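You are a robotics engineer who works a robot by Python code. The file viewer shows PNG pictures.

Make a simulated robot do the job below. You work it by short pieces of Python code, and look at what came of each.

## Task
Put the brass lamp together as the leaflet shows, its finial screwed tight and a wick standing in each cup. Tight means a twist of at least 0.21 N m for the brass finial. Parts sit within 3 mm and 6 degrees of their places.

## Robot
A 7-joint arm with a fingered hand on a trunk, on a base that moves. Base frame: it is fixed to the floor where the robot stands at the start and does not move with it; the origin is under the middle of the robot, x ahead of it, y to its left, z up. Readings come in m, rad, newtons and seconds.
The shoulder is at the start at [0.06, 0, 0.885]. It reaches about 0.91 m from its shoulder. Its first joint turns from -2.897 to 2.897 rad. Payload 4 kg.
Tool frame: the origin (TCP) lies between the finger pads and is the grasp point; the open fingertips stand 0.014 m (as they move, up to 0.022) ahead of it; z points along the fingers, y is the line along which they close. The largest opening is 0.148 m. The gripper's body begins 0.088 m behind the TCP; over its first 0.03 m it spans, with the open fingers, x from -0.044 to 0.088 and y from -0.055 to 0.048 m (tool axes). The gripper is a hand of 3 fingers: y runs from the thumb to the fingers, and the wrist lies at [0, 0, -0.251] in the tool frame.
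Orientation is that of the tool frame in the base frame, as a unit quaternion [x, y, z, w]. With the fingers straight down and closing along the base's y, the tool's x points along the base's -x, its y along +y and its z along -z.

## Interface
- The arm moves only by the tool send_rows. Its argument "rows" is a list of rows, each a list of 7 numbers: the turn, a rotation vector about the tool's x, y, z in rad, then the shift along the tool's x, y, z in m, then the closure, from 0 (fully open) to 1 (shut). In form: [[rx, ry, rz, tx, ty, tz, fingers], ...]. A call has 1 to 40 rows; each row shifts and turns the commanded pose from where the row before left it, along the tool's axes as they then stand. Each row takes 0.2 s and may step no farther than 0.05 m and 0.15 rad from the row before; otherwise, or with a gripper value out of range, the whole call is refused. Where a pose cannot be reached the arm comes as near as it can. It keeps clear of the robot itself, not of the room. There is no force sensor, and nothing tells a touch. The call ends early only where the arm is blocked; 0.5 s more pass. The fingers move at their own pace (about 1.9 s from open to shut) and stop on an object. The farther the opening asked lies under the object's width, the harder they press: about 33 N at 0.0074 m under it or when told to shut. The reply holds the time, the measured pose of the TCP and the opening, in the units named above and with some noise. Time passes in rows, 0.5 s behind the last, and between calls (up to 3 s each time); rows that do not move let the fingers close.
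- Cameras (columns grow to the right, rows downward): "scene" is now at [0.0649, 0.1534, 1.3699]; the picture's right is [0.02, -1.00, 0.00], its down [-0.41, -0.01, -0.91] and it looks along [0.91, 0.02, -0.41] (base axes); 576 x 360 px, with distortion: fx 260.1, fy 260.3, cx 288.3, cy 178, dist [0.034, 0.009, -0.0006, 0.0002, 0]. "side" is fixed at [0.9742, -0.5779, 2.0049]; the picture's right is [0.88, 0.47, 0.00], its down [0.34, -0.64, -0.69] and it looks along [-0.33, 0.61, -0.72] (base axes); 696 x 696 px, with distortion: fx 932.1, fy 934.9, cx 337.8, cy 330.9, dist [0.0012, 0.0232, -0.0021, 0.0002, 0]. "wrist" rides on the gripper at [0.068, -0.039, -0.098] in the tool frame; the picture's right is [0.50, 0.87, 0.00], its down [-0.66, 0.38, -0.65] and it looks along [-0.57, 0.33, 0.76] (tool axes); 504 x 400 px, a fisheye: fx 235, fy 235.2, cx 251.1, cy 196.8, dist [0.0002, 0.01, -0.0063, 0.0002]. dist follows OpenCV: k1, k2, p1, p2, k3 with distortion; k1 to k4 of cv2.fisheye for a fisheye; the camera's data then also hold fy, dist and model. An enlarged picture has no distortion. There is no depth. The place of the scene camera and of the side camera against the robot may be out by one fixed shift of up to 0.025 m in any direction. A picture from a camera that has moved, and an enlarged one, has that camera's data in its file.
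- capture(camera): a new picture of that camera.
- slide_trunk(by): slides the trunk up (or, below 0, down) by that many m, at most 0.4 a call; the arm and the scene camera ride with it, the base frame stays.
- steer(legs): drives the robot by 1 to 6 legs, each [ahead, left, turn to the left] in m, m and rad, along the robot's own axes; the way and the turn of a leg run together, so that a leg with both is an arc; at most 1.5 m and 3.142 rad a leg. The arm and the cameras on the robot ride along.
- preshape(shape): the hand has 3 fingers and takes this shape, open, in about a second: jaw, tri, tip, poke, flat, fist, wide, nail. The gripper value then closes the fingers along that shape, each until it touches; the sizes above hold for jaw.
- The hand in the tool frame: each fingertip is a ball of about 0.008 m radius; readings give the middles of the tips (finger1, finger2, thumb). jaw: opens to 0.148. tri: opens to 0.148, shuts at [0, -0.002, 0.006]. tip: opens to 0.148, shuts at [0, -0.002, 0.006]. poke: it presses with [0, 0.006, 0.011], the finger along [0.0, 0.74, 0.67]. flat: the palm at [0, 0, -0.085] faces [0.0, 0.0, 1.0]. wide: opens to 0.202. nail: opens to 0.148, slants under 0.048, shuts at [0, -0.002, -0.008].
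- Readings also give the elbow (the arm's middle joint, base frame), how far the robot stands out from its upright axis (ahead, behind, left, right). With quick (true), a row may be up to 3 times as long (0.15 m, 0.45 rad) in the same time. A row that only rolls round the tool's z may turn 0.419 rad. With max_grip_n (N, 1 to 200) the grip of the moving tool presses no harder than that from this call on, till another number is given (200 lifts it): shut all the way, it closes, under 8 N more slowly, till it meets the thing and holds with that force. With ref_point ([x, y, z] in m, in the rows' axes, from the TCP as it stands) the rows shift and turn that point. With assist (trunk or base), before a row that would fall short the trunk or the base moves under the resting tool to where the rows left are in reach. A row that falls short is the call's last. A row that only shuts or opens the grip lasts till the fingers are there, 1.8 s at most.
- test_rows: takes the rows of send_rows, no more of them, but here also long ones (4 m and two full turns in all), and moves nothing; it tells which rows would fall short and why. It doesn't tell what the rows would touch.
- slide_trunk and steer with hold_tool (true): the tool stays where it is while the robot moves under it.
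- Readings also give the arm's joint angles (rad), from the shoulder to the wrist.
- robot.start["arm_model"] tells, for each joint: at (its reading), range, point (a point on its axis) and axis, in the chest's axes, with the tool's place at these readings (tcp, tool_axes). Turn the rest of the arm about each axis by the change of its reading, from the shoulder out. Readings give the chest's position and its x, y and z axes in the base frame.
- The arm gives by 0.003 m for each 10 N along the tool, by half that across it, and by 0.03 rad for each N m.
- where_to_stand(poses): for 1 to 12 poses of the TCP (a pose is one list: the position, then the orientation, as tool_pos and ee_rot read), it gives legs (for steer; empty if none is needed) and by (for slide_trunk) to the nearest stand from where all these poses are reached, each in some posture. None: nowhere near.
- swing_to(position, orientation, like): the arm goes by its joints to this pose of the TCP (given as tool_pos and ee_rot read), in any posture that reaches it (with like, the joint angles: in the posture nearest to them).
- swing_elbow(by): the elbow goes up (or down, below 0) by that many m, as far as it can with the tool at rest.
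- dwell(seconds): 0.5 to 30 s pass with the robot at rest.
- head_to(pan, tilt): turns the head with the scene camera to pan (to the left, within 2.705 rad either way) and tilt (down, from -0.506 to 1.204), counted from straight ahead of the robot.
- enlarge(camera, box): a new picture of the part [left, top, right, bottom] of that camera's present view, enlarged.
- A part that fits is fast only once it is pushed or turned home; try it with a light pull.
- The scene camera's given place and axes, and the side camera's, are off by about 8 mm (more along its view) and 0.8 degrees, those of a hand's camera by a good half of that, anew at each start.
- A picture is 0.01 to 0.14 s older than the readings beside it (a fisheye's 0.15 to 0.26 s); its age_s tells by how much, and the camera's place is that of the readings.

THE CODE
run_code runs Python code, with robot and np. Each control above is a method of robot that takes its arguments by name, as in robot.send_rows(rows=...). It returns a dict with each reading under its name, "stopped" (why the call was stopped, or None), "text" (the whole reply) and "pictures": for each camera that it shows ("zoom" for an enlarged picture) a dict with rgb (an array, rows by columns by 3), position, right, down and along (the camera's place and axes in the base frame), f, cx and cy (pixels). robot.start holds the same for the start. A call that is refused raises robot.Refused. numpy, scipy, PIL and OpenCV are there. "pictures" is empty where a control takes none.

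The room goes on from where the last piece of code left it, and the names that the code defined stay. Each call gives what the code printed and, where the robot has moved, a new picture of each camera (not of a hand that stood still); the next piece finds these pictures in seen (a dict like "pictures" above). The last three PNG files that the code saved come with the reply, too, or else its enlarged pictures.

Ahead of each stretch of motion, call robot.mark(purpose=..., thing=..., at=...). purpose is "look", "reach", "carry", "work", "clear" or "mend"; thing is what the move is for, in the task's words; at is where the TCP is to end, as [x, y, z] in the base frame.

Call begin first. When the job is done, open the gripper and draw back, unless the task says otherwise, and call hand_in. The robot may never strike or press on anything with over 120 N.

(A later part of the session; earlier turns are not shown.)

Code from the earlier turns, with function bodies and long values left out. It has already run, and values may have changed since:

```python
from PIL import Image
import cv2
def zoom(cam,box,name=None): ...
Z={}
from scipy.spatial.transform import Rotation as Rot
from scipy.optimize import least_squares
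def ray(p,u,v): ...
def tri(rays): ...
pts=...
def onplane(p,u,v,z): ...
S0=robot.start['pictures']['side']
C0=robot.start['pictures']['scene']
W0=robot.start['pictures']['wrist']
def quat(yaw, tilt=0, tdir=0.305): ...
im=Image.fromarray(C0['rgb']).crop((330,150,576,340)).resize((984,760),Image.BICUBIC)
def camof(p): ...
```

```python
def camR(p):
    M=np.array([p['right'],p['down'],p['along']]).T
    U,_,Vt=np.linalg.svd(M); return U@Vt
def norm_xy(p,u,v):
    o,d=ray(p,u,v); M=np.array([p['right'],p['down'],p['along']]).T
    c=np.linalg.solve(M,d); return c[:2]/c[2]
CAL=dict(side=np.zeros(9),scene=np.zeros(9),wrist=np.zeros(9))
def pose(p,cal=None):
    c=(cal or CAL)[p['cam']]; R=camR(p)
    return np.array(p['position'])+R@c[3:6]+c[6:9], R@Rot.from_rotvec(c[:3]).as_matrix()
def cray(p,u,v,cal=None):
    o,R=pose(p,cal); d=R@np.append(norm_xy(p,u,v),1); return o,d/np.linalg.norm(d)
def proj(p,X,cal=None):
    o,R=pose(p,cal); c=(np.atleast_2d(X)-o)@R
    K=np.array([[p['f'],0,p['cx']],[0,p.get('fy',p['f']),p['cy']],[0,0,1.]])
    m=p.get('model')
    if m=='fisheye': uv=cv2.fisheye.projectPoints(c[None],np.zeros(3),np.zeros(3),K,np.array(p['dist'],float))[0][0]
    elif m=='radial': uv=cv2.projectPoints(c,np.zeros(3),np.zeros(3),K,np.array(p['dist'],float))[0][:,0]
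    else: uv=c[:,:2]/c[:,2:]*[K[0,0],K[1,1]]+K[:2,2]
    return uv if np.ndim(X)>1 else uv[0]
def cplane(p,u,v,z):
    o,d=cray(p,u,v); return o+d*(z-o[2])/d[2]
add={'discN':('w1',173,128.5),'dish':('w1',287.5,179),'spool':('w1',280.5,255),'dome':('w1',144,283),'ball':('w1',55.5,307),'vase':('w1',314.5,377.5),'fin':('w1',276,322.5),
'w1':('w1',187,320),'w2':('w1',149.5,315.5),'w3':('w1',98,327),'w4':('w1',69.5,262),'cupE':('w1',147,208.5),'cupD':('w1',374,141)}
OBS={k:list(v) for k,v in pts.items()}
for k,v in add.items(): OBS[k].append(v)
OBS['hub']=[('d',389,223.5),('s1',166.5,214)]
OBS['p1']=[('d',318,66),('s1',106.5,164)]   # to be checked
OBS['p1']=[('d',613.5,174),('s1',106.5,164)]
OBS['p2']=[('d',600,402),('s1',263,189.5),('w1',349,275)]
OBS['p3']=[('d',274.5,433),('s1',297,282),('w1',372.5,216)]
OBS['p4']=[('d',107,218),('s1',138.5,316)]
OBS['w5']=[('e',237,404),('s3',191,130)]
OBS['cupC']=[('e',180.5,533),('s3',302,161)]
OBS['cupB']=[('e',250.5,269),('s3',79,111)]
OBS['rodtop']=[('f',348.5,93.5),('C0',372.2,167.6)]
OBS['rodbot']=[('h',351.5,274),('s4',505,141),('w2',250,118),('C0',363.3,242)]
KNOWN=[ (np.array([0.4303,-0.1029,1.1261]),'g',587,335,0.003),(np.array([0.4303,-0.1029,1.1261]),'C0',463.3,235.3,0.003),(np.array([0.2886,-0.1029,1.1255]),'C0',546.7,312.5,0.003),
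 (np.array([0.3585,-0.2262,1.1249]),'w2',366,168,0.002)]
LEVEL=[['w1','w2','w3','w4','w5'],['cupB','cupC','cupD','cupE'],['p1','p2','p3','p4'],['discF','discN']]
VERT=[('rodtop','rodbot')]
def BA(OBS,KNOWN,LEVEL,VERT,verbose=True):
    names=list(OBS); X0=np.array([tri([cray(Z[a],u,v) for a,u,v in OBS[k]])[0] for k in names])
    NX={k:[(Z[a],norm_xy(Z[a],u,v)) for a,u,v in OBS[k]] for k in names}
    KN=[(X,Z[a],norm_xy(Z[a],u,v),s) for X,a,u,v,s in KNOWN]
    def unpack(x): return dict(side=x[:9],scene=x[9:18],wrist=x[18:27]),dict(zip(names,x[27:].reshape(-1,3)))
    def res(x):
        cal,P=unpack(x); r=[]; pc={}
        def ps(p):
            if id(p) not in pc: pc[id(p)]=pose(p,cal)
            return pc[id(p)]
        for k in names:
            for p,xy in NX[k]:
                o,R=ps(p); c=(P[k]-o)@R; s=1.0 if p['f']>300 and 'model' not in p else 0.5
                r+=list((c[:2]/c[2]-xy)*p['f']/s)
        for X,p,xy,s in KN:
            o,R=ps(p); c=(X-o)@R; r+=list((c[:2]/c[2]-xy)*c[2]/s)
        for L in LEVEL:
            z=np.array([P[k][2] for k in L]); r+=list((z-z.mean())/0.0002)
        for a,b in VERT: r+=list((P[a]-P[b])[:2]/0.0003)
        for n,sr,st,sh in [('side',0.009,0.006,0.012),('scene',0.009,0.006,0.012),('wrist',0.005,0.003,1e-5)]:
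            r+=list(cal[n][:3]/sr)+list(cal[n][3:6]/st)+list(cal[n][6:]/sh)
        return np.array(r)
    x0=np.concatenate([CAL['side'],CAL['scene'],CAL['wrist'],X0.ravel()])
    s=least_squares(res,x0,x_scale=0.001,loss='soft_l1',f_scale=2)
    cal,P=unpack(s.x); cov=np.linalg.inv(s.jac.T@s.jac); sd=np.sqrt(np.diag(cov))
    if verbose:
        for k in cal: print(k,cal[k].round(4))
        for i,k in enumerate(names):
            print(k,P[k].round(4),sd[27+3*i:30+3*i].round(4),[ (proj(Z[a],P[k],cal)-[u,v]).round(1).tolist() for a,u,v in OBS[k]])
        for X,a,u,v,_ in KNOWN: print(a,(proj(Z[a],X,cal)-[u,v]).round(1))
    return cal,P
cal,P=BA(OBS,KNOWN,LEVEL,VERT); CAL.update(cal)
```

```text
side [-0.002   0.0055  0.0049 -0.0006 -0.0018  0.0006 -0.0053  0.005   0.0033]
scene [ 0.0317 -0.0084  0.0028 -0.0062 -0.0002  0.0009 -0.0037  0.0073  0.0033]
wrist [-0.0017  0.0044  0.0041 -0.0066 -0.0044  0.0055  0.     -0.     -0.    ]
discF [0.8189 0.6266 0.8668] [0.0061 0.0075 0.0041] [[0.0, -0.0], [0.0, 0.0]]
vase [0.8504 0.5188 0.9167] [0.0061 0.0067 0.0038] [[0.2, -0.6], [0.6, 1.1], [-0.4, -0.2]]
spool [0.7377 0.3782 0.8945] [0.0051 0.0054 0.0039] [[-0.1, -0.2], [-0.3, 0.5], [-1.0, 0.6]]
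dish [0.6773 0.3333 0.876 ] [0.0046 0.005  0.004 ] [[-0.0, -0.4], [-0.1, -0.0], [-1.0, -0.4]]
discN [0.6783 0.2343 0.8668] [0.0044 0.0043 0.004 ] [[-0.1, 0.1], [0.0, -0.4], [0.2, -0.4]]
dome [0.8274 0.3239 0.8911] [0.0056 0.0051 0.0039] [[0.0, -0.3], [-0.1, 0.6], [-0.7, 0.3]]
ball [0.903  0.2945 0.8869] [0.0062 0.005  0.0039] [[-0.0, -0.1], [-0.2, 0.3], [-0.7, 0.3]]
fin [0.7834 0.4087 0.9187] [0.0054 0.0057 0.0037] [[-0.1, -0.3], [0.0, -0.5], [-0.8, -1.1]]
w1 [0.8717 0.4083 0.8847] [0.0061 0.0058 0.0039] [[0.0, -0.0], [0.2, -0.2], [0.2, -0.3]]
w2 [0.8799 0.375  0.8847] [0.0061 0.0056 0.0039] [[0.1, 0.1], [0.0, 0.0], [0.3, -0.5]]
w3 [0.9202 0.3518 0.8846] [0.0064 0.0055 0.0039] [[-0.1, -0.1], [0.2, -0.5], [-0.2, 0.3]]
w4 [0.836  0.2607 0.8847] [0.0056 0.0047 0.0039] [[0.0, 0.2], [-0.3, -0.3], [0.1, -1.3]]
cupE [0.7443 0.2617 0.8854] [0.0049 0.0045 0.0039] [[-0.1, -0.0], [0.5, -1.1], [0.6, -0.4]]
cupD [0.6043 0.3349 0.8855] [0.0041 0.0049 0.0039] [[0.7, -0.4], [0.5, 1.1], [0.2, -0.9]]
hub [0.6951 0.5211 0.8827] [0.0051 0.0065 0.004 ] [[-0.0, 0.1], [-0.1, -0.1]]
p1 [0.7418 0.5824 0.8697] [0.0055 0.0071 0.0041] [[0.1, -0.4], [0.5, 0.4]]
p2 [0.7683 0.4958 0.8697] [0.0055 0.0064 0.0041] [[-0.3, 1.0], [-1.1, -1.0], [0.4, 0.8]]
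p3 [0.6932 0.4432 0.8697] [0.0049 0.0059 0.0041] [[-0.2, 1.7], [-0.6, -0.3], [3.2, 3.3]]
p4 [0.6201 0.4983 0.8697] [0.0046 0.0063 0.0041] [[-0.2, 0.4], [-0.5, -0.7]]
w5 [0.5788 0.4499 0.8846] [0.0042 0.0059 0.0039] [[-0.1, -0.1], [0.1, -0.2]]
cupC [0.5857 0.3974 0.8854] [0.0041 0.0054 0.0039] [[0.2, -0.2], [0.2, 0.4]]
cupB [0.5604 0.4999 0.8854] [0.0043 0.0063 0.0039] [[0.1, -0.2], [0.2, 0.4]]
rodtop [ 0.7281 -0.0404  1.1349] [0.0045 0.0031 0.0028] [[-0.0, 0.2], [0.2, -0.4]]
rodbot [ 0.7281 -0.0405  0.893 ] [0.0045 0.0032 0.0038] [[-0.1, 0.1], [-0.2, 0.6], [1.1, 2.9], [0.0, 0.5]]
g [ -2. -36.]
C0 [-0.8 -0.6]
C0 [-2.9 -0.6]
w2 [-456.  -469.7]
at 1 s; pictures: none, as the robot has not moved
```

```python
KNOWN[3]=(np.array([0.4303,-0.1029,1.1261]),'w2',366,168,0.002)
OBS['p3']=OBS['p3'][:2]
cal,P=BA(OBS,KNOWN,LEVEL,VERT); CAL.update(cal)
ZT=0.859
e1=cplane(S0,122,690,ZT-0.004);e2=cplane(S0,312,147,ZT-0.004);wa=cplane(S0,622,690,ZT-0.004);wb=cplane(S0,610,30,ZT-0.004)
for a,b in[(e1,e2),(wa,wb)]:
    t=(b-a)/np.linalg.norm(b-a); n=np.array([t[1],-t[0],0]); print(np.arctan2(n[1],n[0]),a@n)
TH=0.305; Nn=np.array([np.cos(TH),np.sin(TH),0]);Tt=np.array([-np.sin(TH),np.cos(TH),0])
for k,v in P.items(): print(k,round(v@Nn,4),round(v@Tt,4),round(v[2],4))
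```

```text
side [-0.0007  0.0051  0.0043 -0.0007 -0.0028  0.0014 -0.0084  0.0098  0.0033]
scene [ 0.0316 -0.009   0.0027 -0.005  -0.0008 -0.0007 -0.0055  0.0126  0.0062]
wrist [-0.0011  0.0017  0.0017  0.0008 -0.0003  0.0022  0.      0.     -0.    ]
discF [0.8142 0.6296 0.8724] [0.0054 0.0074 0.0034] [[0.0, 0.1], [-0.1, 0.0]]
vase [0.8456 0.5221 0.9219] [0.0054 0.0065 0.0031] [[0.2, -0.4], [0.5, 1.4], [0.1, 0.4]]
spool [0.7334 0.3819 0.8999] [0.0043 0.0051 0.0031] [[-0.1, -0.1], [-0.3, 0.6], [-0.8, 0.9]]
dish [0.6733 0.3371 0.8815] [0.0038 0.0047 0.0033] [[-0.0, -0.3], [-0.1, 0.0], [-0.8, -0.2]]
discN [0.6744 0.2383 0.8724] [0.0036 0.0039 0.0033] [[-0.1, 0.0], [0.1, -0.6], [0.2, -0.6]]
dome [0.8229 0.3277 0.8966] [0.0049 0.0048 0.0032] [[0.1, -0.3], [-0.0, 0.6], [-0.7, 0.3]]
ball [0.8982 0.2984 0.8924] [0.0055 0.0047 0.0032] [[0.0, -0.2], [-0.1, 0.3], [-0.7, 0.1]]
fin [0.7789 0.4122 0.924 ] [0.0047 0.0054 0.003 ] [[-0.0, -0.3], [-0.0, -0.4], [-0.6, -0.7]]
w1 [0.8669 0.4119 0.8901] [0.0054 0.0055 0.0032] [[0.0, 0.0], [0.2, -0.2], [0.5, -0.0]]
w2 [0.8751 0.3787 0.8902] [0.0054 0.0053 0.0032] [[0.1, 0.1], [0.1, 0.1], [0.5, -0.4]]
w3 [0.9153 0.3556 0.8901] [0.0057 0.0051 0.0032] [[-0.1, -0.1], [0.3, -0.4], [-0.1, 0.2]]
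w4 [0.8314 0.2647 0.8902] [0.0049 0.0043 0.0032] [[0.1, 0.1], [-0.2, -0.3], [0.0, -1.6]]
cupE [0.7402 0.2657 0.8909] [0.0042 0.0041 0.0032] [[-0.1, -0.1], [0.6, -1.1], [0.5, -0.6]]
cupD [0.6006 0.3387 0.891 ] [0.0033 0.0046 0.0032] [[0.7, -0.3], [0.6, 1.1], [0.5, -0.5]]
hub [0.6908 0.5244 0.8882] [0.0043 0.0064 0.0033] [[-0.0, 0.1], [-0.1, -0.1]]
p1 [0.7373 0.5854 0.8754] [0.0047 0.007  0.0034] [[0.1, -0.4], [0.5, 0.3]]
p2 [0.7638 0.499  0.8754] [0.0047 0.0062 0.0034] [[-0.4, 1.2], [-0.8, -1.0], [1.0, 1.7]]
p3 [0.6889 0.4469 0.8755] [0.0041 0.0057 0.0034] [[-0.2, 0.7], [-1.0, -0.6]]
p4 [0.6161 0.5016 0.8754] [0.0038 0.0061 0.0034] [[-0.3, 0.4], [-0.4, -0.8]]
w5 [0.5751 0.4533 0.8901] [0.0034 0.0057 0.0032] [[-0.1, -0.1], [0.1, -0.1]]
cupC [0.582  0.4009 0.8909] [0.0033 0.0052 0.0032] [[0.2, -0.2], [0.2, 0.4]]
cupB [0.5566 0.5032 0.8909] [0.0034 0.0061 0.0032] [[0.2, -0.1], [0.1, 0.4]]
rodtop [ 0.7243 -0.0355  1.139 ] [0.0038 0.0021 0.002 ] [[-0.0, 0.1], [0.1, -0.3]]
rodbot [ 0.7243 -0.0356  0.8985] [0.0038 0.0021 0.0031] [[-0.1, 0.1], [-0.2, 0.4], [0.7, 1.7], [-0.0, 0.2]]
g [-2.4 -6.1]
C0 [0.2 0.5]
C0 [-2.4  0. ]
w2 [ 0.2 -1.1]
0.29817058442301936 0.4014232884122364
0.2934866592903823 1.018402632679224
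discF 0.9656 0.356 0.8724
vase 0.9633 0.2441 0.9219
spool 0.8142 0.144 0.8999
dish 0.7434 0.1193 0.8815
discN 0.7148 0.0248 0.8724
dome 0.8833 0.0655 0.8966
ball 0.9464 0.015 0.8924
fin 0.8668 0.1593 0.924
w1 0.9506 0.1326 0.8901
w2 0.9485 0.0984 0.8902
w3 0.9799 0.0643 0.8901
w4 0.8726 0.0028 0.8902
cupE 0.7858 0.0312 0.8909
cupD 0.6745 0.1427 0.891
hub 0.8164 0.2927 0.8882
p1 0.8791 0.337 0.8754
p2 0.8784 0.2466 0.8754
p3 0.7913 0.2194 0.8755
p4 0.7383 0.2934 0.8754
w5 0.6846 0.2597 0.8901
cupC 0.6755 0.2077 0.8909
cupB 0.6821 0.3128 0.8909
rodtop 0.6802 -0.2514 1.139
rodbot 0.6802 -0.2514 0.8985
at 1 s; pictures: none, as the robot has not moved
```

```python
AM=robot.start['arm_model']; Q0=np.array(AM['at']); AP=np.array(AM['point']); AX=np.array(AM['axis']); AX/=np.linalg.norm(AX,axis=1)[:,None]; QR=np.array(AM['range'])
def fk(q,allpts=False):
    R=np.eye(3);t=np.zeros(3);out=[]
    for i in range(7):
        out.append(R@AP[i]+t)
        Ri=Rot.from_rotvec(AX[i]*(q[i]-Q0[i])).as_matrix()
        t=t+R@(AP[i]-Ri@AP[i]);R=R@Ri
    p=R@np.array(AM['tcp'])+t; Rt=R@np.array(AM['tool_axes']).T
    return (p,Rt,np.array(out)) if allpts else (p,Rt)
for q4 in [0.035,0.1,0.2,0.3,0.4,0.5,0.7,1.0]:
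    q=Q0.copy();q[3]=q4;p,R,o=fk(q,True);print(q4,np.linalg.norm(o[5]-o[1]).round(4))
Z['w3']=zoom('wrist',[300,60,440,200],'l0.png');Z['w3']['cam']='wrist'
Z['w4']=zoom('wrist',[10,20,230,150],'l1.png');Z['w4']['cam']='wrist'
Z['s5']=zoom('scene',[200,260,440,360],'l2.png');Z['s5']['cam']='scene'
for n in [0.14,0.16,0.18,0.2,0.22]:
    pass
```

```text
0.035 0.6612
0.1 0.6629
0.2 0.664
0.3 0.6635
0.4 0.6614
0.5 0.6576
0.7 0.6451
1.0 0.6142
at 1 s; pictures: l0.png, l1.png, l2.png
```

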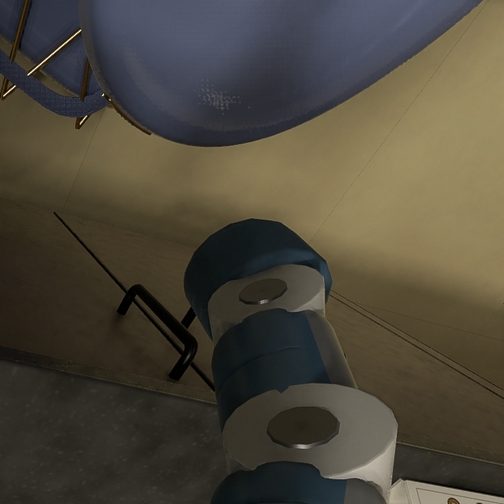

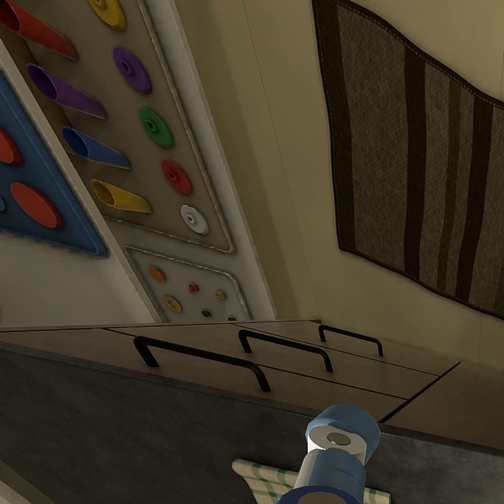

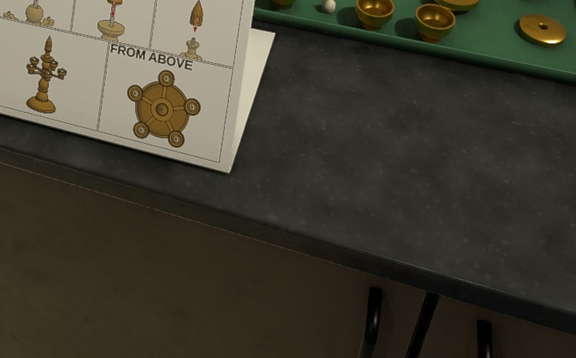

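```python
TH=0.295; Nn=np.array([np.cos(TH),np.sin(TH),0]);Tt=np.array([-np.sin(TH),np.cos(TH),0]); Zz=np.array([0,0,1.])
def NT(n,t,z): return n*Nn+t*Tt+z*Zz
import time
t0=time.time()
for t in [-0.25,-0.1,0.05,0.2,0.35]:
  for n in [0.78,0.82,0.84,0.86]:
    r=robot.where_to_stand(poses=[list(NT(n,t,0.87))+list(quat(0.3).as_quat())])
    L=r['legs']
    if L: 
        x,y,h=0,0,0
        for a,b,c in L:
            x+=a*np.cos(h)-b*np.sin(h);y+=a*np.sin(h)+b*np.cos(h);h+=c
        print(t,n,L,r['by'],'n=',round(np.array([x,y,0])@Nn,3))
    else: print(t,n,L)
print(time.time()-t0)
```

```text
-0.25 0.78 [[0.15, -0.075, 0.0]] 0.2 n= 0.122
-0.25 0.82 None
-0.25 0.84 None
-0.25 0.86 None
-0.1 0.78 [[0.15, -0.075, 0.0]] 0.2 n= 0.122
-0.1 0.82 None
-0.1 0.84 None
-0.1 0.86 None
0.05 0.78 [[0.075, 0.225, 0.0]] 0.2 n= 0.137
0.05 0.82 None
0.05 0.84 None
0.05 0.86 None
0.2 0.78 [[0.075, 0.225, 0.0]] 0.2 n= 0.137
0.2 0.82 [[0.075, 0.225, 0.0]] 0.2 n= 0.137
0.2 0.84 None
0.2 0.86 None
0.35 0.78 [[0.075, 0.225, 0.0]] 0.2 n= 0.137
0.35 0.82 None
0.35 0.84 None
0.35 0.86 None
11.99126124382019
at 1 s; pictures: scene, wrist, side
```

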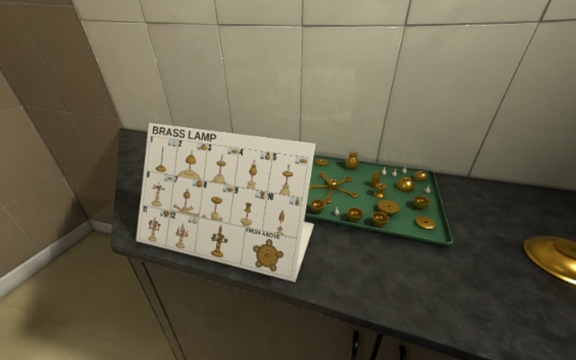

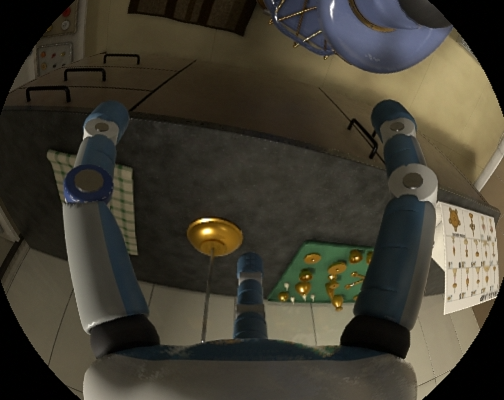

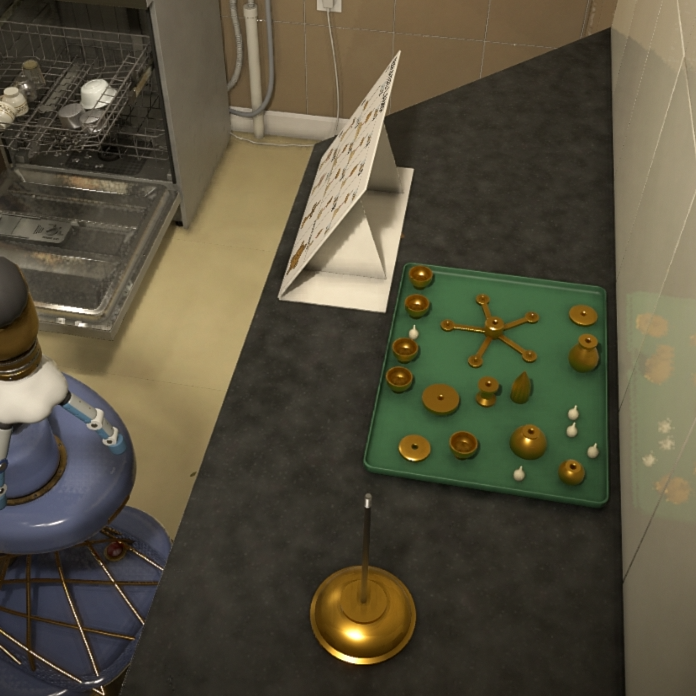

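```python
Z['w5']=zoom('wrist',[240,0,360,80]);Z['w5']['cam']='wrist'
Z['i']=zoom('side',[0,480,200,696]);Z['i']['cam']='side'
def draw(p,polys,name=None,scale=1,th=1):
    im=p['rgb'].copy()
    if scale!=1: im=cv2.resize(im,None,fx=scale,fy=scale,interpolation=cv2.INTER_CUBIC)
    for X,col in polys:
        uv=(proj(p,np.atleast_2d(X))+0.5)*scale-0.5
        if len(uv)==1: cv2.drawMarker(im,tuple(int(round(a)) for a in uv[0]),col,cv2.MARKER_CROSS,9,1)
        else: cv2.polylines(im,[np.round(np.clip(uv,-1e4,1e4)*16).astype(np.int32)],False,col,th,cv2.LINE_AA,4)
    if name: Image.fromarray(im).save(name)
    return im
def circ(c,r,R=np.eye(3),n=60):
    a=np.linspace(0,2*np.pi,n); return np.array(c)+(np.c_[r*np.cos(a),r*np.sin(a),0*a])@R.T
pol=[(circ([0,0,0.05],0.26),(255,0,0)),(circ([0,0,0.3],0.26),(0,255,0)),(circ([0,0,0.6],0.2),(255,255,0)),(np.array([NT(0.42,t,0.0) for t in np.linspace(-1,1,30)]),(0,255,255))]
draw(Z['w5'],pol,'l0.png',1.5);draw(Z['i'],pol,'l1.png');draw(W0,pol,'l2.png',2);
```

```text
at 1 s; pictures: l0.png, l1.png, l2.png
```

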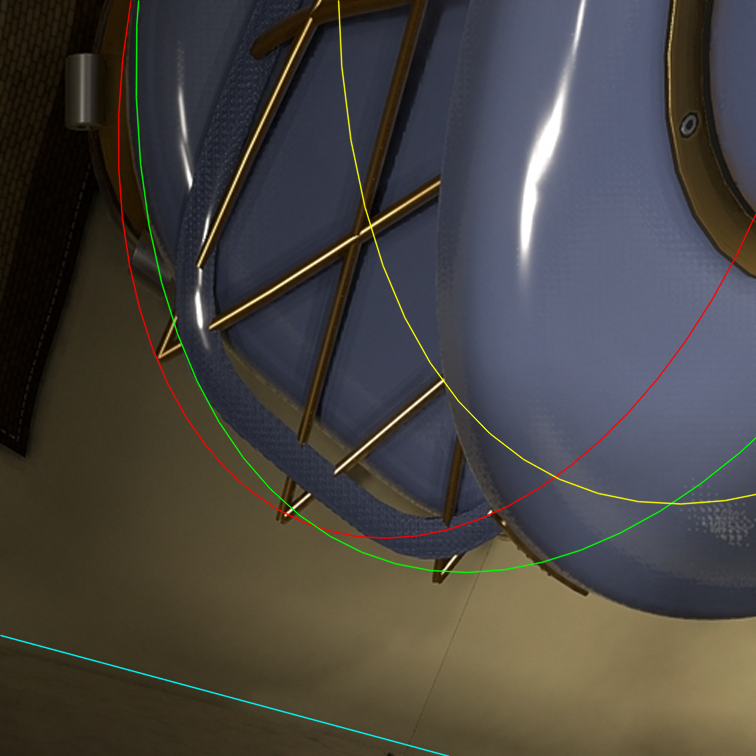

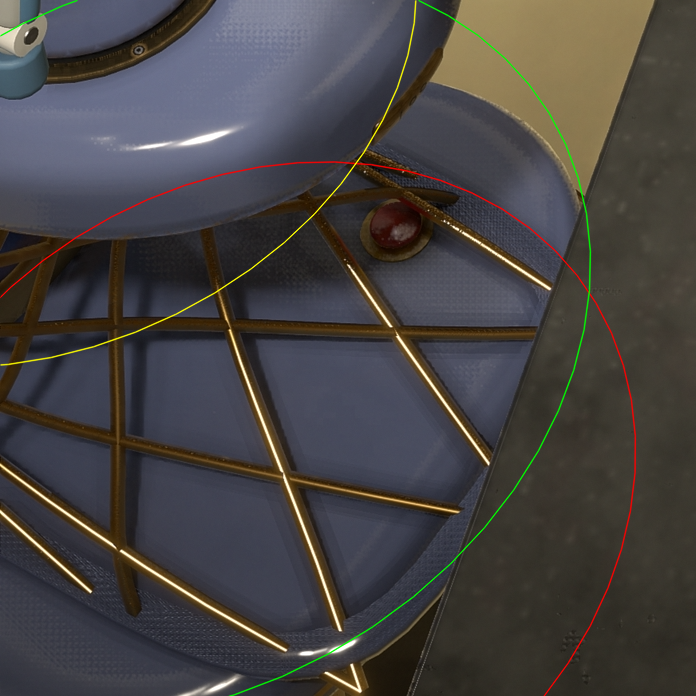

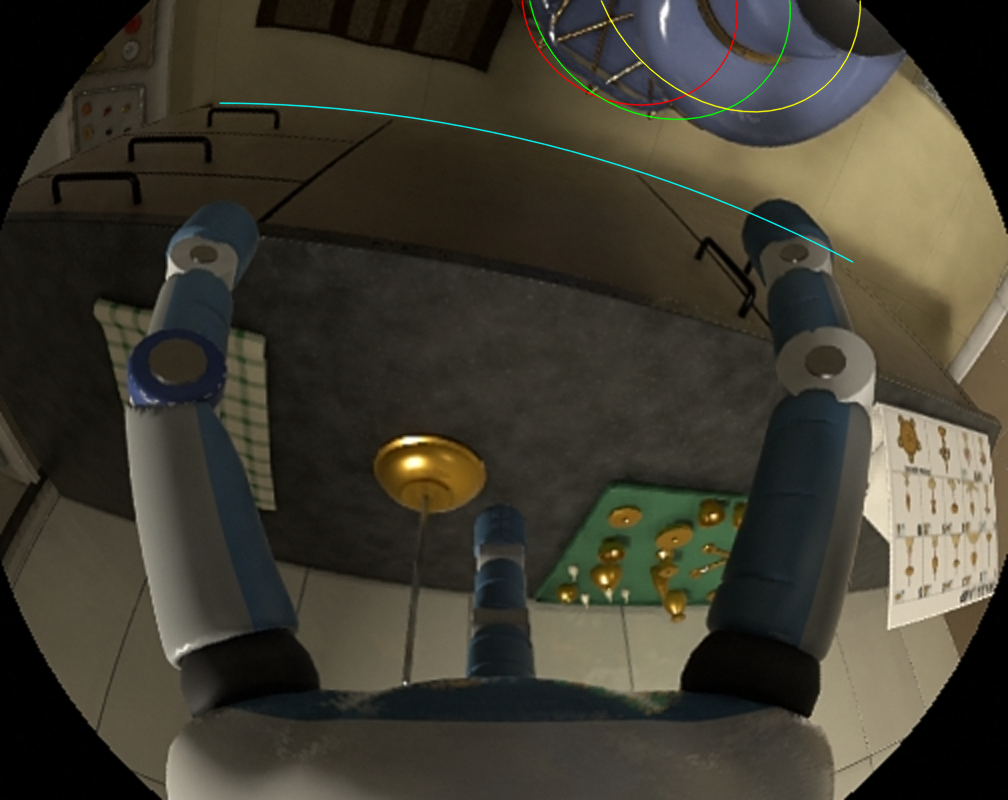

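```python
print('bowl outline from wrist: x,y at z=0.5,0.7')
for u,v in [(700,128),(730,140),(770,146),(810,139),(850,116),(890,75)]:
    print([cplane(W0,u/2-.25,v/2-.25,z)[:2].round(3).tolist() for z in (0.5,0.6,0.7)])
print('side')
for u,v in [(135,470),(133,440),(120,405),(130,500),(110,527),(60,550)]:
    print([cplane(S0,u,v,z)[:2].round(3).tolist() for z in (0.5,0.6,0.7)])
print('spoke tips')
for a in [(158,358),(281,520),(439,581)]:
    x,e=tri([cray(Z['w5'],a[0]/1.5,a[1]/1.5),cray(Z['i'],360,691)]);print(x.round(3),np.round(e,3))
print('door gap bottom', [ (cplane(Z['w3'],55,212,z)@Nn).round(3) for z in (0,0.05,0.1)], cplane(Z['w3'],55,212,0.05)@Tt)
print('handle', [ (cplane(Z['w3'],137,287,z)@Nn).round(3) for z in (0.6,0.65,0.7)],[ (cplane(Z['w3'],190,345,z)@Nn).round(3) for z in (0.75,0.8)],cplane(Z['w3'],190,345,0.78)@Tt)
print(tri([cray(Z['w3'],176,377),cray(Z['s5'],484,325)]))
print('edge',(cplane(Z['w3'],100,372,0.862)@Nn).round(3),(cplane(S0,122,690,0.862)@Nn).round(3),(cplane(Z['s5'],400,257,0.862)@Nn).round(3))
```

```text
bowl outline from wrist: x,y at z=0.5,0.7
[[0.211, 0.126], [0.222, 0.084], [0.233, 0.042]]
[[0.193, 0.18], [0.206, 0.131], [0.22, 0.081]]
[[0.152, 0.245], [0.171, 0.187], [0.19, 0.128]]
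[[0.088, 0.299], [0.116, 0.233], [0.143, 0.167]]
[[-0.005, 0.335], [0.035, 0.264], [0.076, 0.193]]
[[-0.134, 0.351], [-0.076, 0.278], [-0.018, 0.205]]
side
[[0.117, 0.194], [0.173, 0.144], [0.229, 0.094]]
[[0.07, 0.252], [0.129, 0.198], [0.188, 0.144]]
[[-0.008, 0.313], [0.056, 0.255], [0.121, 0.197]]
[[0.15, 0.133], [0.204, 0.087], [0.258, 0.041]]
[[0.153, 0.068], [0.206, 0.026], [0.26, -0.016]]
[[0.102, -0.014], [0.159, -0.05], [0.216, -0.087]]
spoke tips
[ 0.239 -0.134  0.266] [0.001 0.001]
[ 0.259 -0.075  0.301] [0.065 0.065]
[ 0.273 -0.053  0.44 ] [0.122 0.122]
door gap bottom [np.float64(0.432), np.float64(0.424), np.float64(0.416)] 0.1457655871856475
handle [np.float64(0.389), np.float64(0.376), np.float64(0.363)] [np.float64(0.393), np.float64(0.375)] 0.0773447551783903
(array([0.37440014, 0.2019698 , 0.78068085]), [np.float64(0.00046512917300765307), np.float64(0.0004651291730076502)])
edge 0.393 0.405 0.404
at 1 s; pictures: none, as the robot has not moved
```

```python
import matplotlib; matplotlib.use('Agg'); import matplotlib.pyplot as plt
def mask(p):
    im=cv2.GaussianBlur(p['rgb'].astype(np.float32),(0,0),0.8); R,G,B=im[...,0],im[...,1],im[...,2]
    return (R/(G+1)>0.82)
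def hull(c,views,zs):
    out=[]
    Ms=[mask(Z[v]) for v in views]
    a=np.linspace(0,2*np.pi,90,endpoint=False)
    for z in zs:
        best=0
        for r in np.arange(0.0005,0.04,0.00025):
            X=np.c_[c[0]+r*np.cos(a),c[1]+r*np.sin(a),z+0*a]; ok=True
            for v,M in zip(views,Ms):
                uv=np.round(proj(Z[v],X)).astype(int); i=(uv[:,0]>=0)&(uv[:,0]<M.shape[1])&(uv[:,1]>=0)&(uv[:,1]<M.shape[0])
                if (~M[uv[i,1],uv[i,0]]).sum()>2: ok=False;break
            if not ok: break
            best=r
        out.append(best)
    return np.array(out)
V=dict(dome=['c','s2','w1'],vase=['a','s1'],ball=['c','s2','w1'],discN=['b','w1','s2'],discF=['a','s1'],dish=['b','s2','w1'],spool=['d','b','s2','s1'],fin=['d','s1','s2'],w4=['c','s2','w1'],cupE=['b','s2','w1'],hub=['d','s1'],w5=['e','s3'])
fig,ax=plt.subplots(3,4,figsize=(14,11));zs=np.arange(0.858,0.926,0.001);HP={}
for a_,(k,v) in zip(ax.ravel(),V.items()):
    h=hull(P[k],v,zs);HP[k]=h;a_.plot(h*1e3,zs*1e3,'.-');a_.set_title(k+' rmax %.1f'%(h.max()*1e3));a_.set_aspect('equal');a_.grid();a_.set_xlim(0,40);a_.axhline(P[k][2]*1e3,c='r')
plt.tight_layout();plt.savefig('l0.png',dpi=80);plt.close()
C1=seen['scene'];C1['cam']='scene'
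for n,(a,b) in dict(topR=((368,191),(315.5,143.5)),topL=((400,51),(149,123.5)),botR=((280,297),(296,281))).items():
    x,e=tri([cray(S0,*a),cray(C1,*b)]);print(n,round(x@Nn,3),round(x@Tt,3),x[2].round(3),np.round(e,4))
for k,v in P.items(): print(k,round(v@Nn,4),round(v@Tt,4),round(v[2],4))
x=cplane(Z['e'],273.5,93.5,P['cupB'][2]);P['cupA']=x;print('cupA',x@Nn,x@Tt)
x=cplane(Z['d'],318,66,P['p1'][2]);P['p5']=x;print('p5',x@Nn,x@Tt)
for n,(u,v) in dict(wall1=(622,690),wall2=(610,30),tr1=(364,464),tr2=(608,500),tr3=(607,286),tr4=(404,263)).items():
    x=cplane(S0,u,v,0.862 if n[0]=='w' else 0.875);print(n,round(x@Nn,4),round(x@Tt,4))
```

```text
Traceback (most recent call last):
  File "code18", line 1, in <module>
    import matplotlib; matplotlib.use('Agg'); import matplotlib.pyplot as plt
    ^^^^^^^^^^^^^^^^^
ModuleNotFoundError: No module named 'matplotlib'
at 1 s; pictures: none, as the robot has not moved
```

```python
def mask(p):
    im=cv2.GaussianBlur(p['rgb'].astype(np.float32),(0,0),0.8); R,G,B=im[...,0],im[...,1],im[...,2]
    return (R/(G+1)>0.80)
def hull(c,views,zs):
    out=[]
    Ms=[mask(Z[v]) for v in views]
    a=np.linspace(0,2*np.pi,90,endpoint=False)
    for z in zs:
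        best=0
        for r in np.arange(0.0005,0.04,0.00025):
            X=np.c_[c[0]+r*np.cos(a),c[1]+r*np.sin(a),z+0*a]; ok=True
            for v,M in zip(views,Ms):
                uv=np.round(proj(Z[v],X)).astype(int); i=(uv[:,0]>=0)&(uv[:,0]<M.shape[1])&(uv[:,1]>=0)&(uv[:,1]<M.shape[0])
                if (~M[uv[i,1],uv[i,0]]).sum()>4: ok=False;break
            if not ok: break
            best=r
        out.append(best)
    return np.array(out)
V=dict(dome=['c','s2','w1'],vase=['a','s1'],ball=['c','s2','w1'],discN=['b','w1','s2'],discF=['a','s1'],dish=['b','s2','w1'],spool=['d','b','s2','s1'],fin=['d','s1','s2'],w4=['c','s2','w1'],cupE=['b','s2','w1'],hub=['d','s1'],w5=['e','s3'])
zs=np.arange(0.858,0.926,0.001);HP={}
im=np.full((3*370,4*260,3),255,np.uint8)
for i,(k,v) in enumerate(V.items()):
    h=hull(P[k],v,zs);HP[k]=h;ox,oy=(i%4)*260+10,(i//4)*370+360
    for g in range(0,41,10): cv2.line(im,(ox+g*5,oy),(ox+g*5,oy-350),(210,210,210))
    for g in range(0,70,10): cv2.line(im,(ox,oy-10-g*5),(ox+200,oy-10-g*5),(210,210,210)); cv2.putText(im,str(860+g),(ox+203,oy-6-g*5),0,0.4,(0,0,0))
    cv2.polylines(im,[np.c_[ox+h*5e3,oy-(zs-0.858)*5e3].astype(np.int32)],False,(0,0,255),2)
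    y=int(oy-(P[k][2]-0.858)*5e3);cv2.line(im,(ox,y),(ox+200,y),(255,0,0));cv2.putText(im,k+' %.1f'%(h.max()*1e3),(ox+90,oy-335),0,0.55,(0,0,0))
Image.fromarray(im).save('l0.png')
C1=seen['scene'];C1['cam']='scene'
for n,(a,b) in dict(topR=((368,191),(315.5,143.5)),topL=((400,51),(149,123.5)),botR=((280,297),(296,281))).items():
    x,e=tri([cray(S0,*a),cray(C1,*b)]);print(n,round(x@Nn,3),round(x@Tt,3),x[2].round(3),np.round(e,4))
for k,v in P.items(): print(k,round(v@Nn,4),round(v@Tt,4),round(v[2],4))
x=cplane(Z['e'],273.5,93.5,P['cupB'][2]);P['cupA']=x;print('cupA',x@Nn,x@Tt)
x=cplane(Z['d'],318,66,P['p1'][2]);P['p5']=x;print('p5',x@Nn,x@Tt)
for n,(u,v) in dict(wall1=(622,690),wall2=(610,30),tr1=(364,464),tr2=(608,500),tr3=(607,286),tr4=(404,263)).items():
    x=cplane(S0,u,v,0.862 if n[0]=='w' else 0.875);print(n,round(x@Nn,4),round(x@Tt,4))
```

```text
topR 0.589 0.317 1.119 [0.0006 0.0006]
topL 0.579 0.736 1.12 [0. 0.]
botR 0.438 0.314 0.865 [0.0017 0.0017]
discF 0.962 0.3657 0.8724
vase 0.9609 0.2537 0.9219
spool 0.8127 0.1521 0.8999
dish 0.7422 0.1268 0.8815
discN 0.7145 0.032 0.8724
dome 0.8826 0.0743 0.8966
ball 0.9462 0.0244 0.8924
fin 0.8651 0.168 0.924
w1 0.9492 0.1421 0.8901
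w2 0.9474 0.1079 0.8902
w3 0.9792 0.0741 0.8901
w4 0.8725 0.0116 0.8902
cupE 0.7854 0.039 0.8909
cupD 0.6731 0.1494 0.891
hub 0.8134 0.3009 0.8882
p1 0.8756 0.3457 0.8754
p2 0.8759 0.2554 0.8754
p3 0.7891 0.2273 0.8755
p4 0.7354 0.3007 0.8754
w5 0.682 0.2665 0.8901
cupC 0.6734 0.2144 0.8909
cupB 0.6789 0.3196 0.8909
rodtop 0.6827 -0.2445 1.139
rodbot 0.6827 -0.2446 0.8985
cupA 0.6759906954509569 0.3937988645151059
p5 0.7891404751612521 0.37412230901147137
wall1 1.0164 -0.284
wall2 1.0189 1.3799
tr1 0.6448 -0.016
tr2 0.9994 -0.0125
tr3 1.0018 0.4402
tr4 0.6418 0.4331
at 1 s; pictures: l0.png
```

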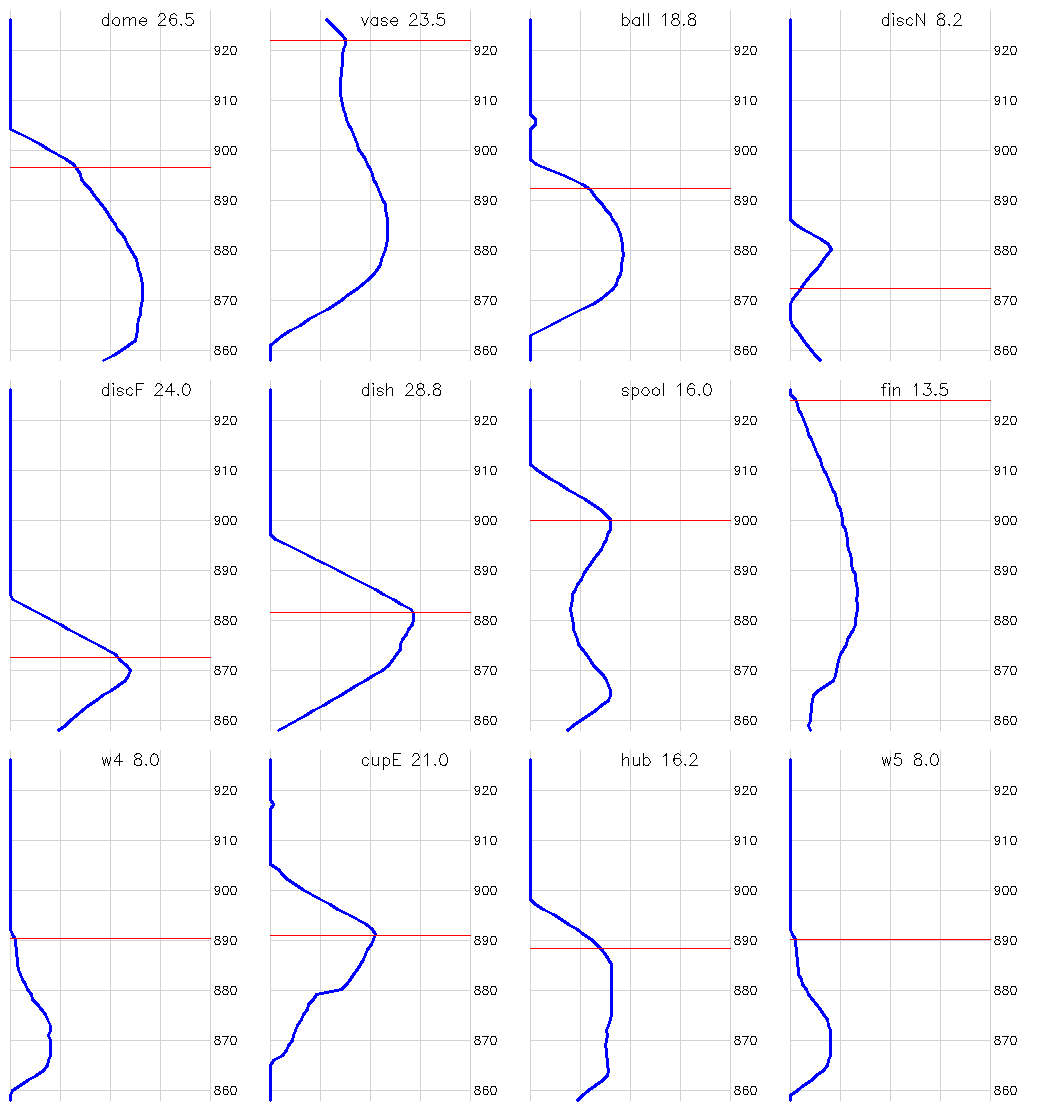

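```python
robot.mark(purpose="reach", thing="dome part of the lamp (step 2)", at=[0.823,0.328,0.885])
r=robot.slide_trunk(by=0.265); print(r['text'])
r=robot.head_to(pan=-0.08,tilt=0.8); print(r['text'])
```

```text
time_s: 5.1
tool_pos: [0.3595, -0.1442, 1.3959]
ee_rot: [0.0, 1.0, 0.0, 0.0]
width: 0.1477
shape: jaw
fingertips: [[0.0706, 0.0412, 0.0062], [-0.0711, 0.0414, 0.0056], [0.0007, -0.0819, 0.0068]]
joint angles: [-0.248, 0.059, -0.763, 1.11, 0.045, 1.99, -2.065]
elbow: [0.1101, -0.0145, 1.4843]
trunk travel left (down, up): [-0.585, 0.005]
robot x, y, heading: [-0.0008, 0.0007, -0.001]
stands out: [0.442, 0.285, 0.331, 0.261]
chest position: [0.0001, -0.0002, 1.1481]
chest axes: [[1.0, 0.0, -0.0001], [0.0, 1.0, -0.0001], [0.0001, 0.0001, 1.0]]
head pan, tilt: [0.602, 0.602]
time_s: 6.6
tool_pos: [0.3594, -0.1443, 1.3962]
ee_rot: [0.0, 1.0, 0.0, 0.0]
width: 0.1477
shape: jaw
fingertips: [[0.0706, 0.0412, 0.0062], [-0.0711, 0.0414, 0.0056], [0.0007, -0.0819, 0.0068]]
joint angles: [-0.248, 0.061, -0.763, 1.108, 0.045, 1.99, -2.066]
elbow: [0.1101, -0.0145, 1.4843]
trunk travel left (down, up): [-0.585, 0.005]
robot x, y, heading: [-0.0008, 0.0007, -0.001]
stands out: [0.442, 0.285, 0.328, 0.261]
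chest position: [-0.0, -0.0003, 1.1481]
chest axes: [[1.0, 0.0, 0.0], [0.0, 1.0, 0.0], [0.0, 0.0, 1.0]]
head pan, tilt: [-0.079, 0.799]
at 7 s; pictures: scene, wrist, side
```

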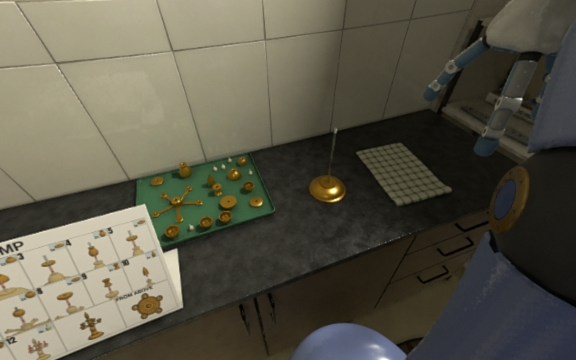

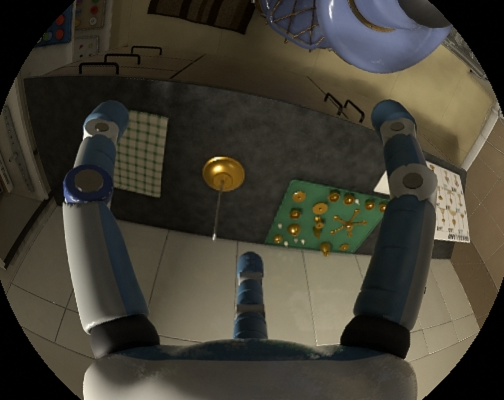

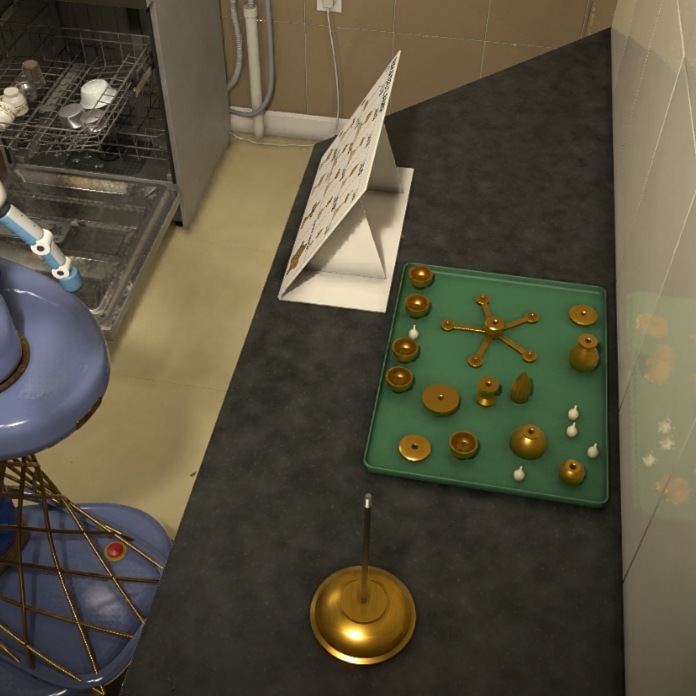

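```python
from scipy.ndimage import map_coordinates
LAST={}
def zm(cam,box,key=None,name=None):
    p=robot.enlarge(camera=cam,box=[float(b) for b in box])['pictures']['zoom']; p['cam']=cam
    if key: Z[key]=p
    if name: Image.fromarray(p['rgb']).save(name)
    return p
def cap(cam):
    r=robot.capture(camera=cam); p=r['pictures'][cam]; p['cam']=cam; LAST[cam]=p; return p
SZ=dict(scene=(576,360),side=(696,696),wrist=(504,400))
def zat(cam,X,key=None,name=None,k=6,full=None):
    f=full or cap(cam); u,v=proj(f,np.array(X)); W,H=SZ[cam]; w,h=W/k,H/k
    if cam=='wrist': h=w
    l=np.clip(u-w/2,0,W-w);t=np.clip(v-h/2,0,H-h)
    return zm(cam,[round(l),round(t),round(l+w),round(t+h)],key,name)
def fitcirc(p,X,r,R=np.eye(3),search=6,dr=0.0006,g0=6,arc=None,N=120):
    a=np.linspace(0,2*np.pi,N,endpoint=False) if arc is None else np.linspace(*arc,N)
    def el(r,a): return proj(p,np.array(X)+np.c_[r*np.cos(a),r*np.sin(a),0*a]@R.T)
    E=el(r,a); T=el(r,a+1e-3)-E; T/=np.linalg.norm(T,axis=1)[:,None]; n=np.c_[T[:,1],-T[:,0]]
    dE=((el(r+1e-4,a)-E)*n).sum(1)/1e-4
    S=search*1.5+np.abs(dE).max()*dr+2; s=np.arange(-S,S+.01,0.25)
    U=E[:,None]+s[None,:,None]*n[:,None]
    im=p['rgb'].astype(np.float32); im=cv2.GaussianBlur(im,(0,0),0.8)
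    pr=np.stack([map_coordinates(im[...,c],[U[...,1],U[...,0]],order=1,mode='nearest') for c in range(3)],-1)
    g=np.zeros(pr.shape[:2]); g[:,2:-2]=np.linalg.norm(pr[:,4:]-pr[:,:-4],axis=-1); g=g/(g+g0)
    idx=np.arange(len(a))
    def sc(G):
        off=G[:,:2]@n.T+G[:,2:]*dE[None]; f=np.clip((off+S)/0.25,0,len(s)-1.001); i=f.astype(int); w=f-i
        return (g[idx,i]*(1-w)+g[idx,i+1]*w).mean(1)
    def grid(c,h,hr,m,mr): return np.stack(np.meshgrid(c[0]+np.linspace(-h,h,m),c[1]+np.linspace(-h,h,m),c[2]+np.linspace(-hr,hr,mr)),-1).reshape(-1,3)
    G=grid([0,0,0],search,dr,int(2*search)+1,9 if dr else 1); b=G[sc(G).argmax()]
    G=grid(b,1,dr/4,21,7 if dr else 1); v=sc(G); b=G[v.argmax()]
    return proj(p,np.array(X))+b[:2],r+b[2],v.max(),E+b[:2]+n*(dE*b[2])[:,None]
def mosaic(items,name,size=230,cols=5):
    T=[]
    for p,c,E,lab in items:
        h=max(np.abs(E-c).max()*1.35,12) if E is not None else 25; k=size/(2*h)
        M=np.array([[k,0,size/2-k*c[0]],[0,k,size/2-k*c[1]]]); im=cv2.warpAffine(p['rgb'],M,(size,size),flags=cv2.INTER_CUBIC)
        im=np.clip(im.astype(float)*1.4,0,255).astype(np.uint8)
        if E is not None:
            for e in E[::4]: cv2.circle(im,tuple(np.round((M@[*e,1])*16).astype(int)),14,(255,0,255),-1,cv2.LINE_AA,4)
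        cv2.drawMarker(im,(size//2,size//2),(0,255,255),cv2.MARKER_CROSS,7,1); cv2.putText(im,lab,(2,12),0,0.45,(255,255,255)); T.append(im)
    while len(T)%cols: T.append(np.zeros_like(T[0]))
    Image.fromarray(np.vstack([np.hstack(T[i:i+cols]) for i in range(0,len(T),cols)])).save(name)
RAD=dict(vase=0.0155,spool=0.016,dish=0.0287,dome=0.0131,ball=0.0114,hub=0.0142,cupA=0.021,cupB=0.021,cupC=0.021,cupD=0.021,cupE=0.021,rodbot=0.0305,discN=0.0053,discF=0.0053)
def inview(p,X,r):
    uv=proj(p,circ(X,r,n=12));H,W=p['rgb'].shape[:2]
    o,R=pose(p)
    return ((X-o)@R[:,2]>0) and (uv>3).all() and (uv[:,0]<W-3).all() and (uv[:,1]<H-3).all()
items=[];FIT={}
for key in ['a','b','c','d','e','h','s1','s2','s3','w1','w2']:
    for k,r in RAD.items():
        if inview(Z[key],P[k],r):
            c,rr,s,E=fitcirc(Z[key],P[k],r,search=3,dr=0.001); FIT[(k,key)]=(c,rr,s); items.append((Z[key],c,E,'%s %s %.1f %.2f'%(k,key,rr*1e3,s)))
mosaic(items[:20],'l0.png');mosaic(items[20:],'l1.png');print(len(items))
```

```text
42
at 7 s; pictures: l0.png, l1.png
```

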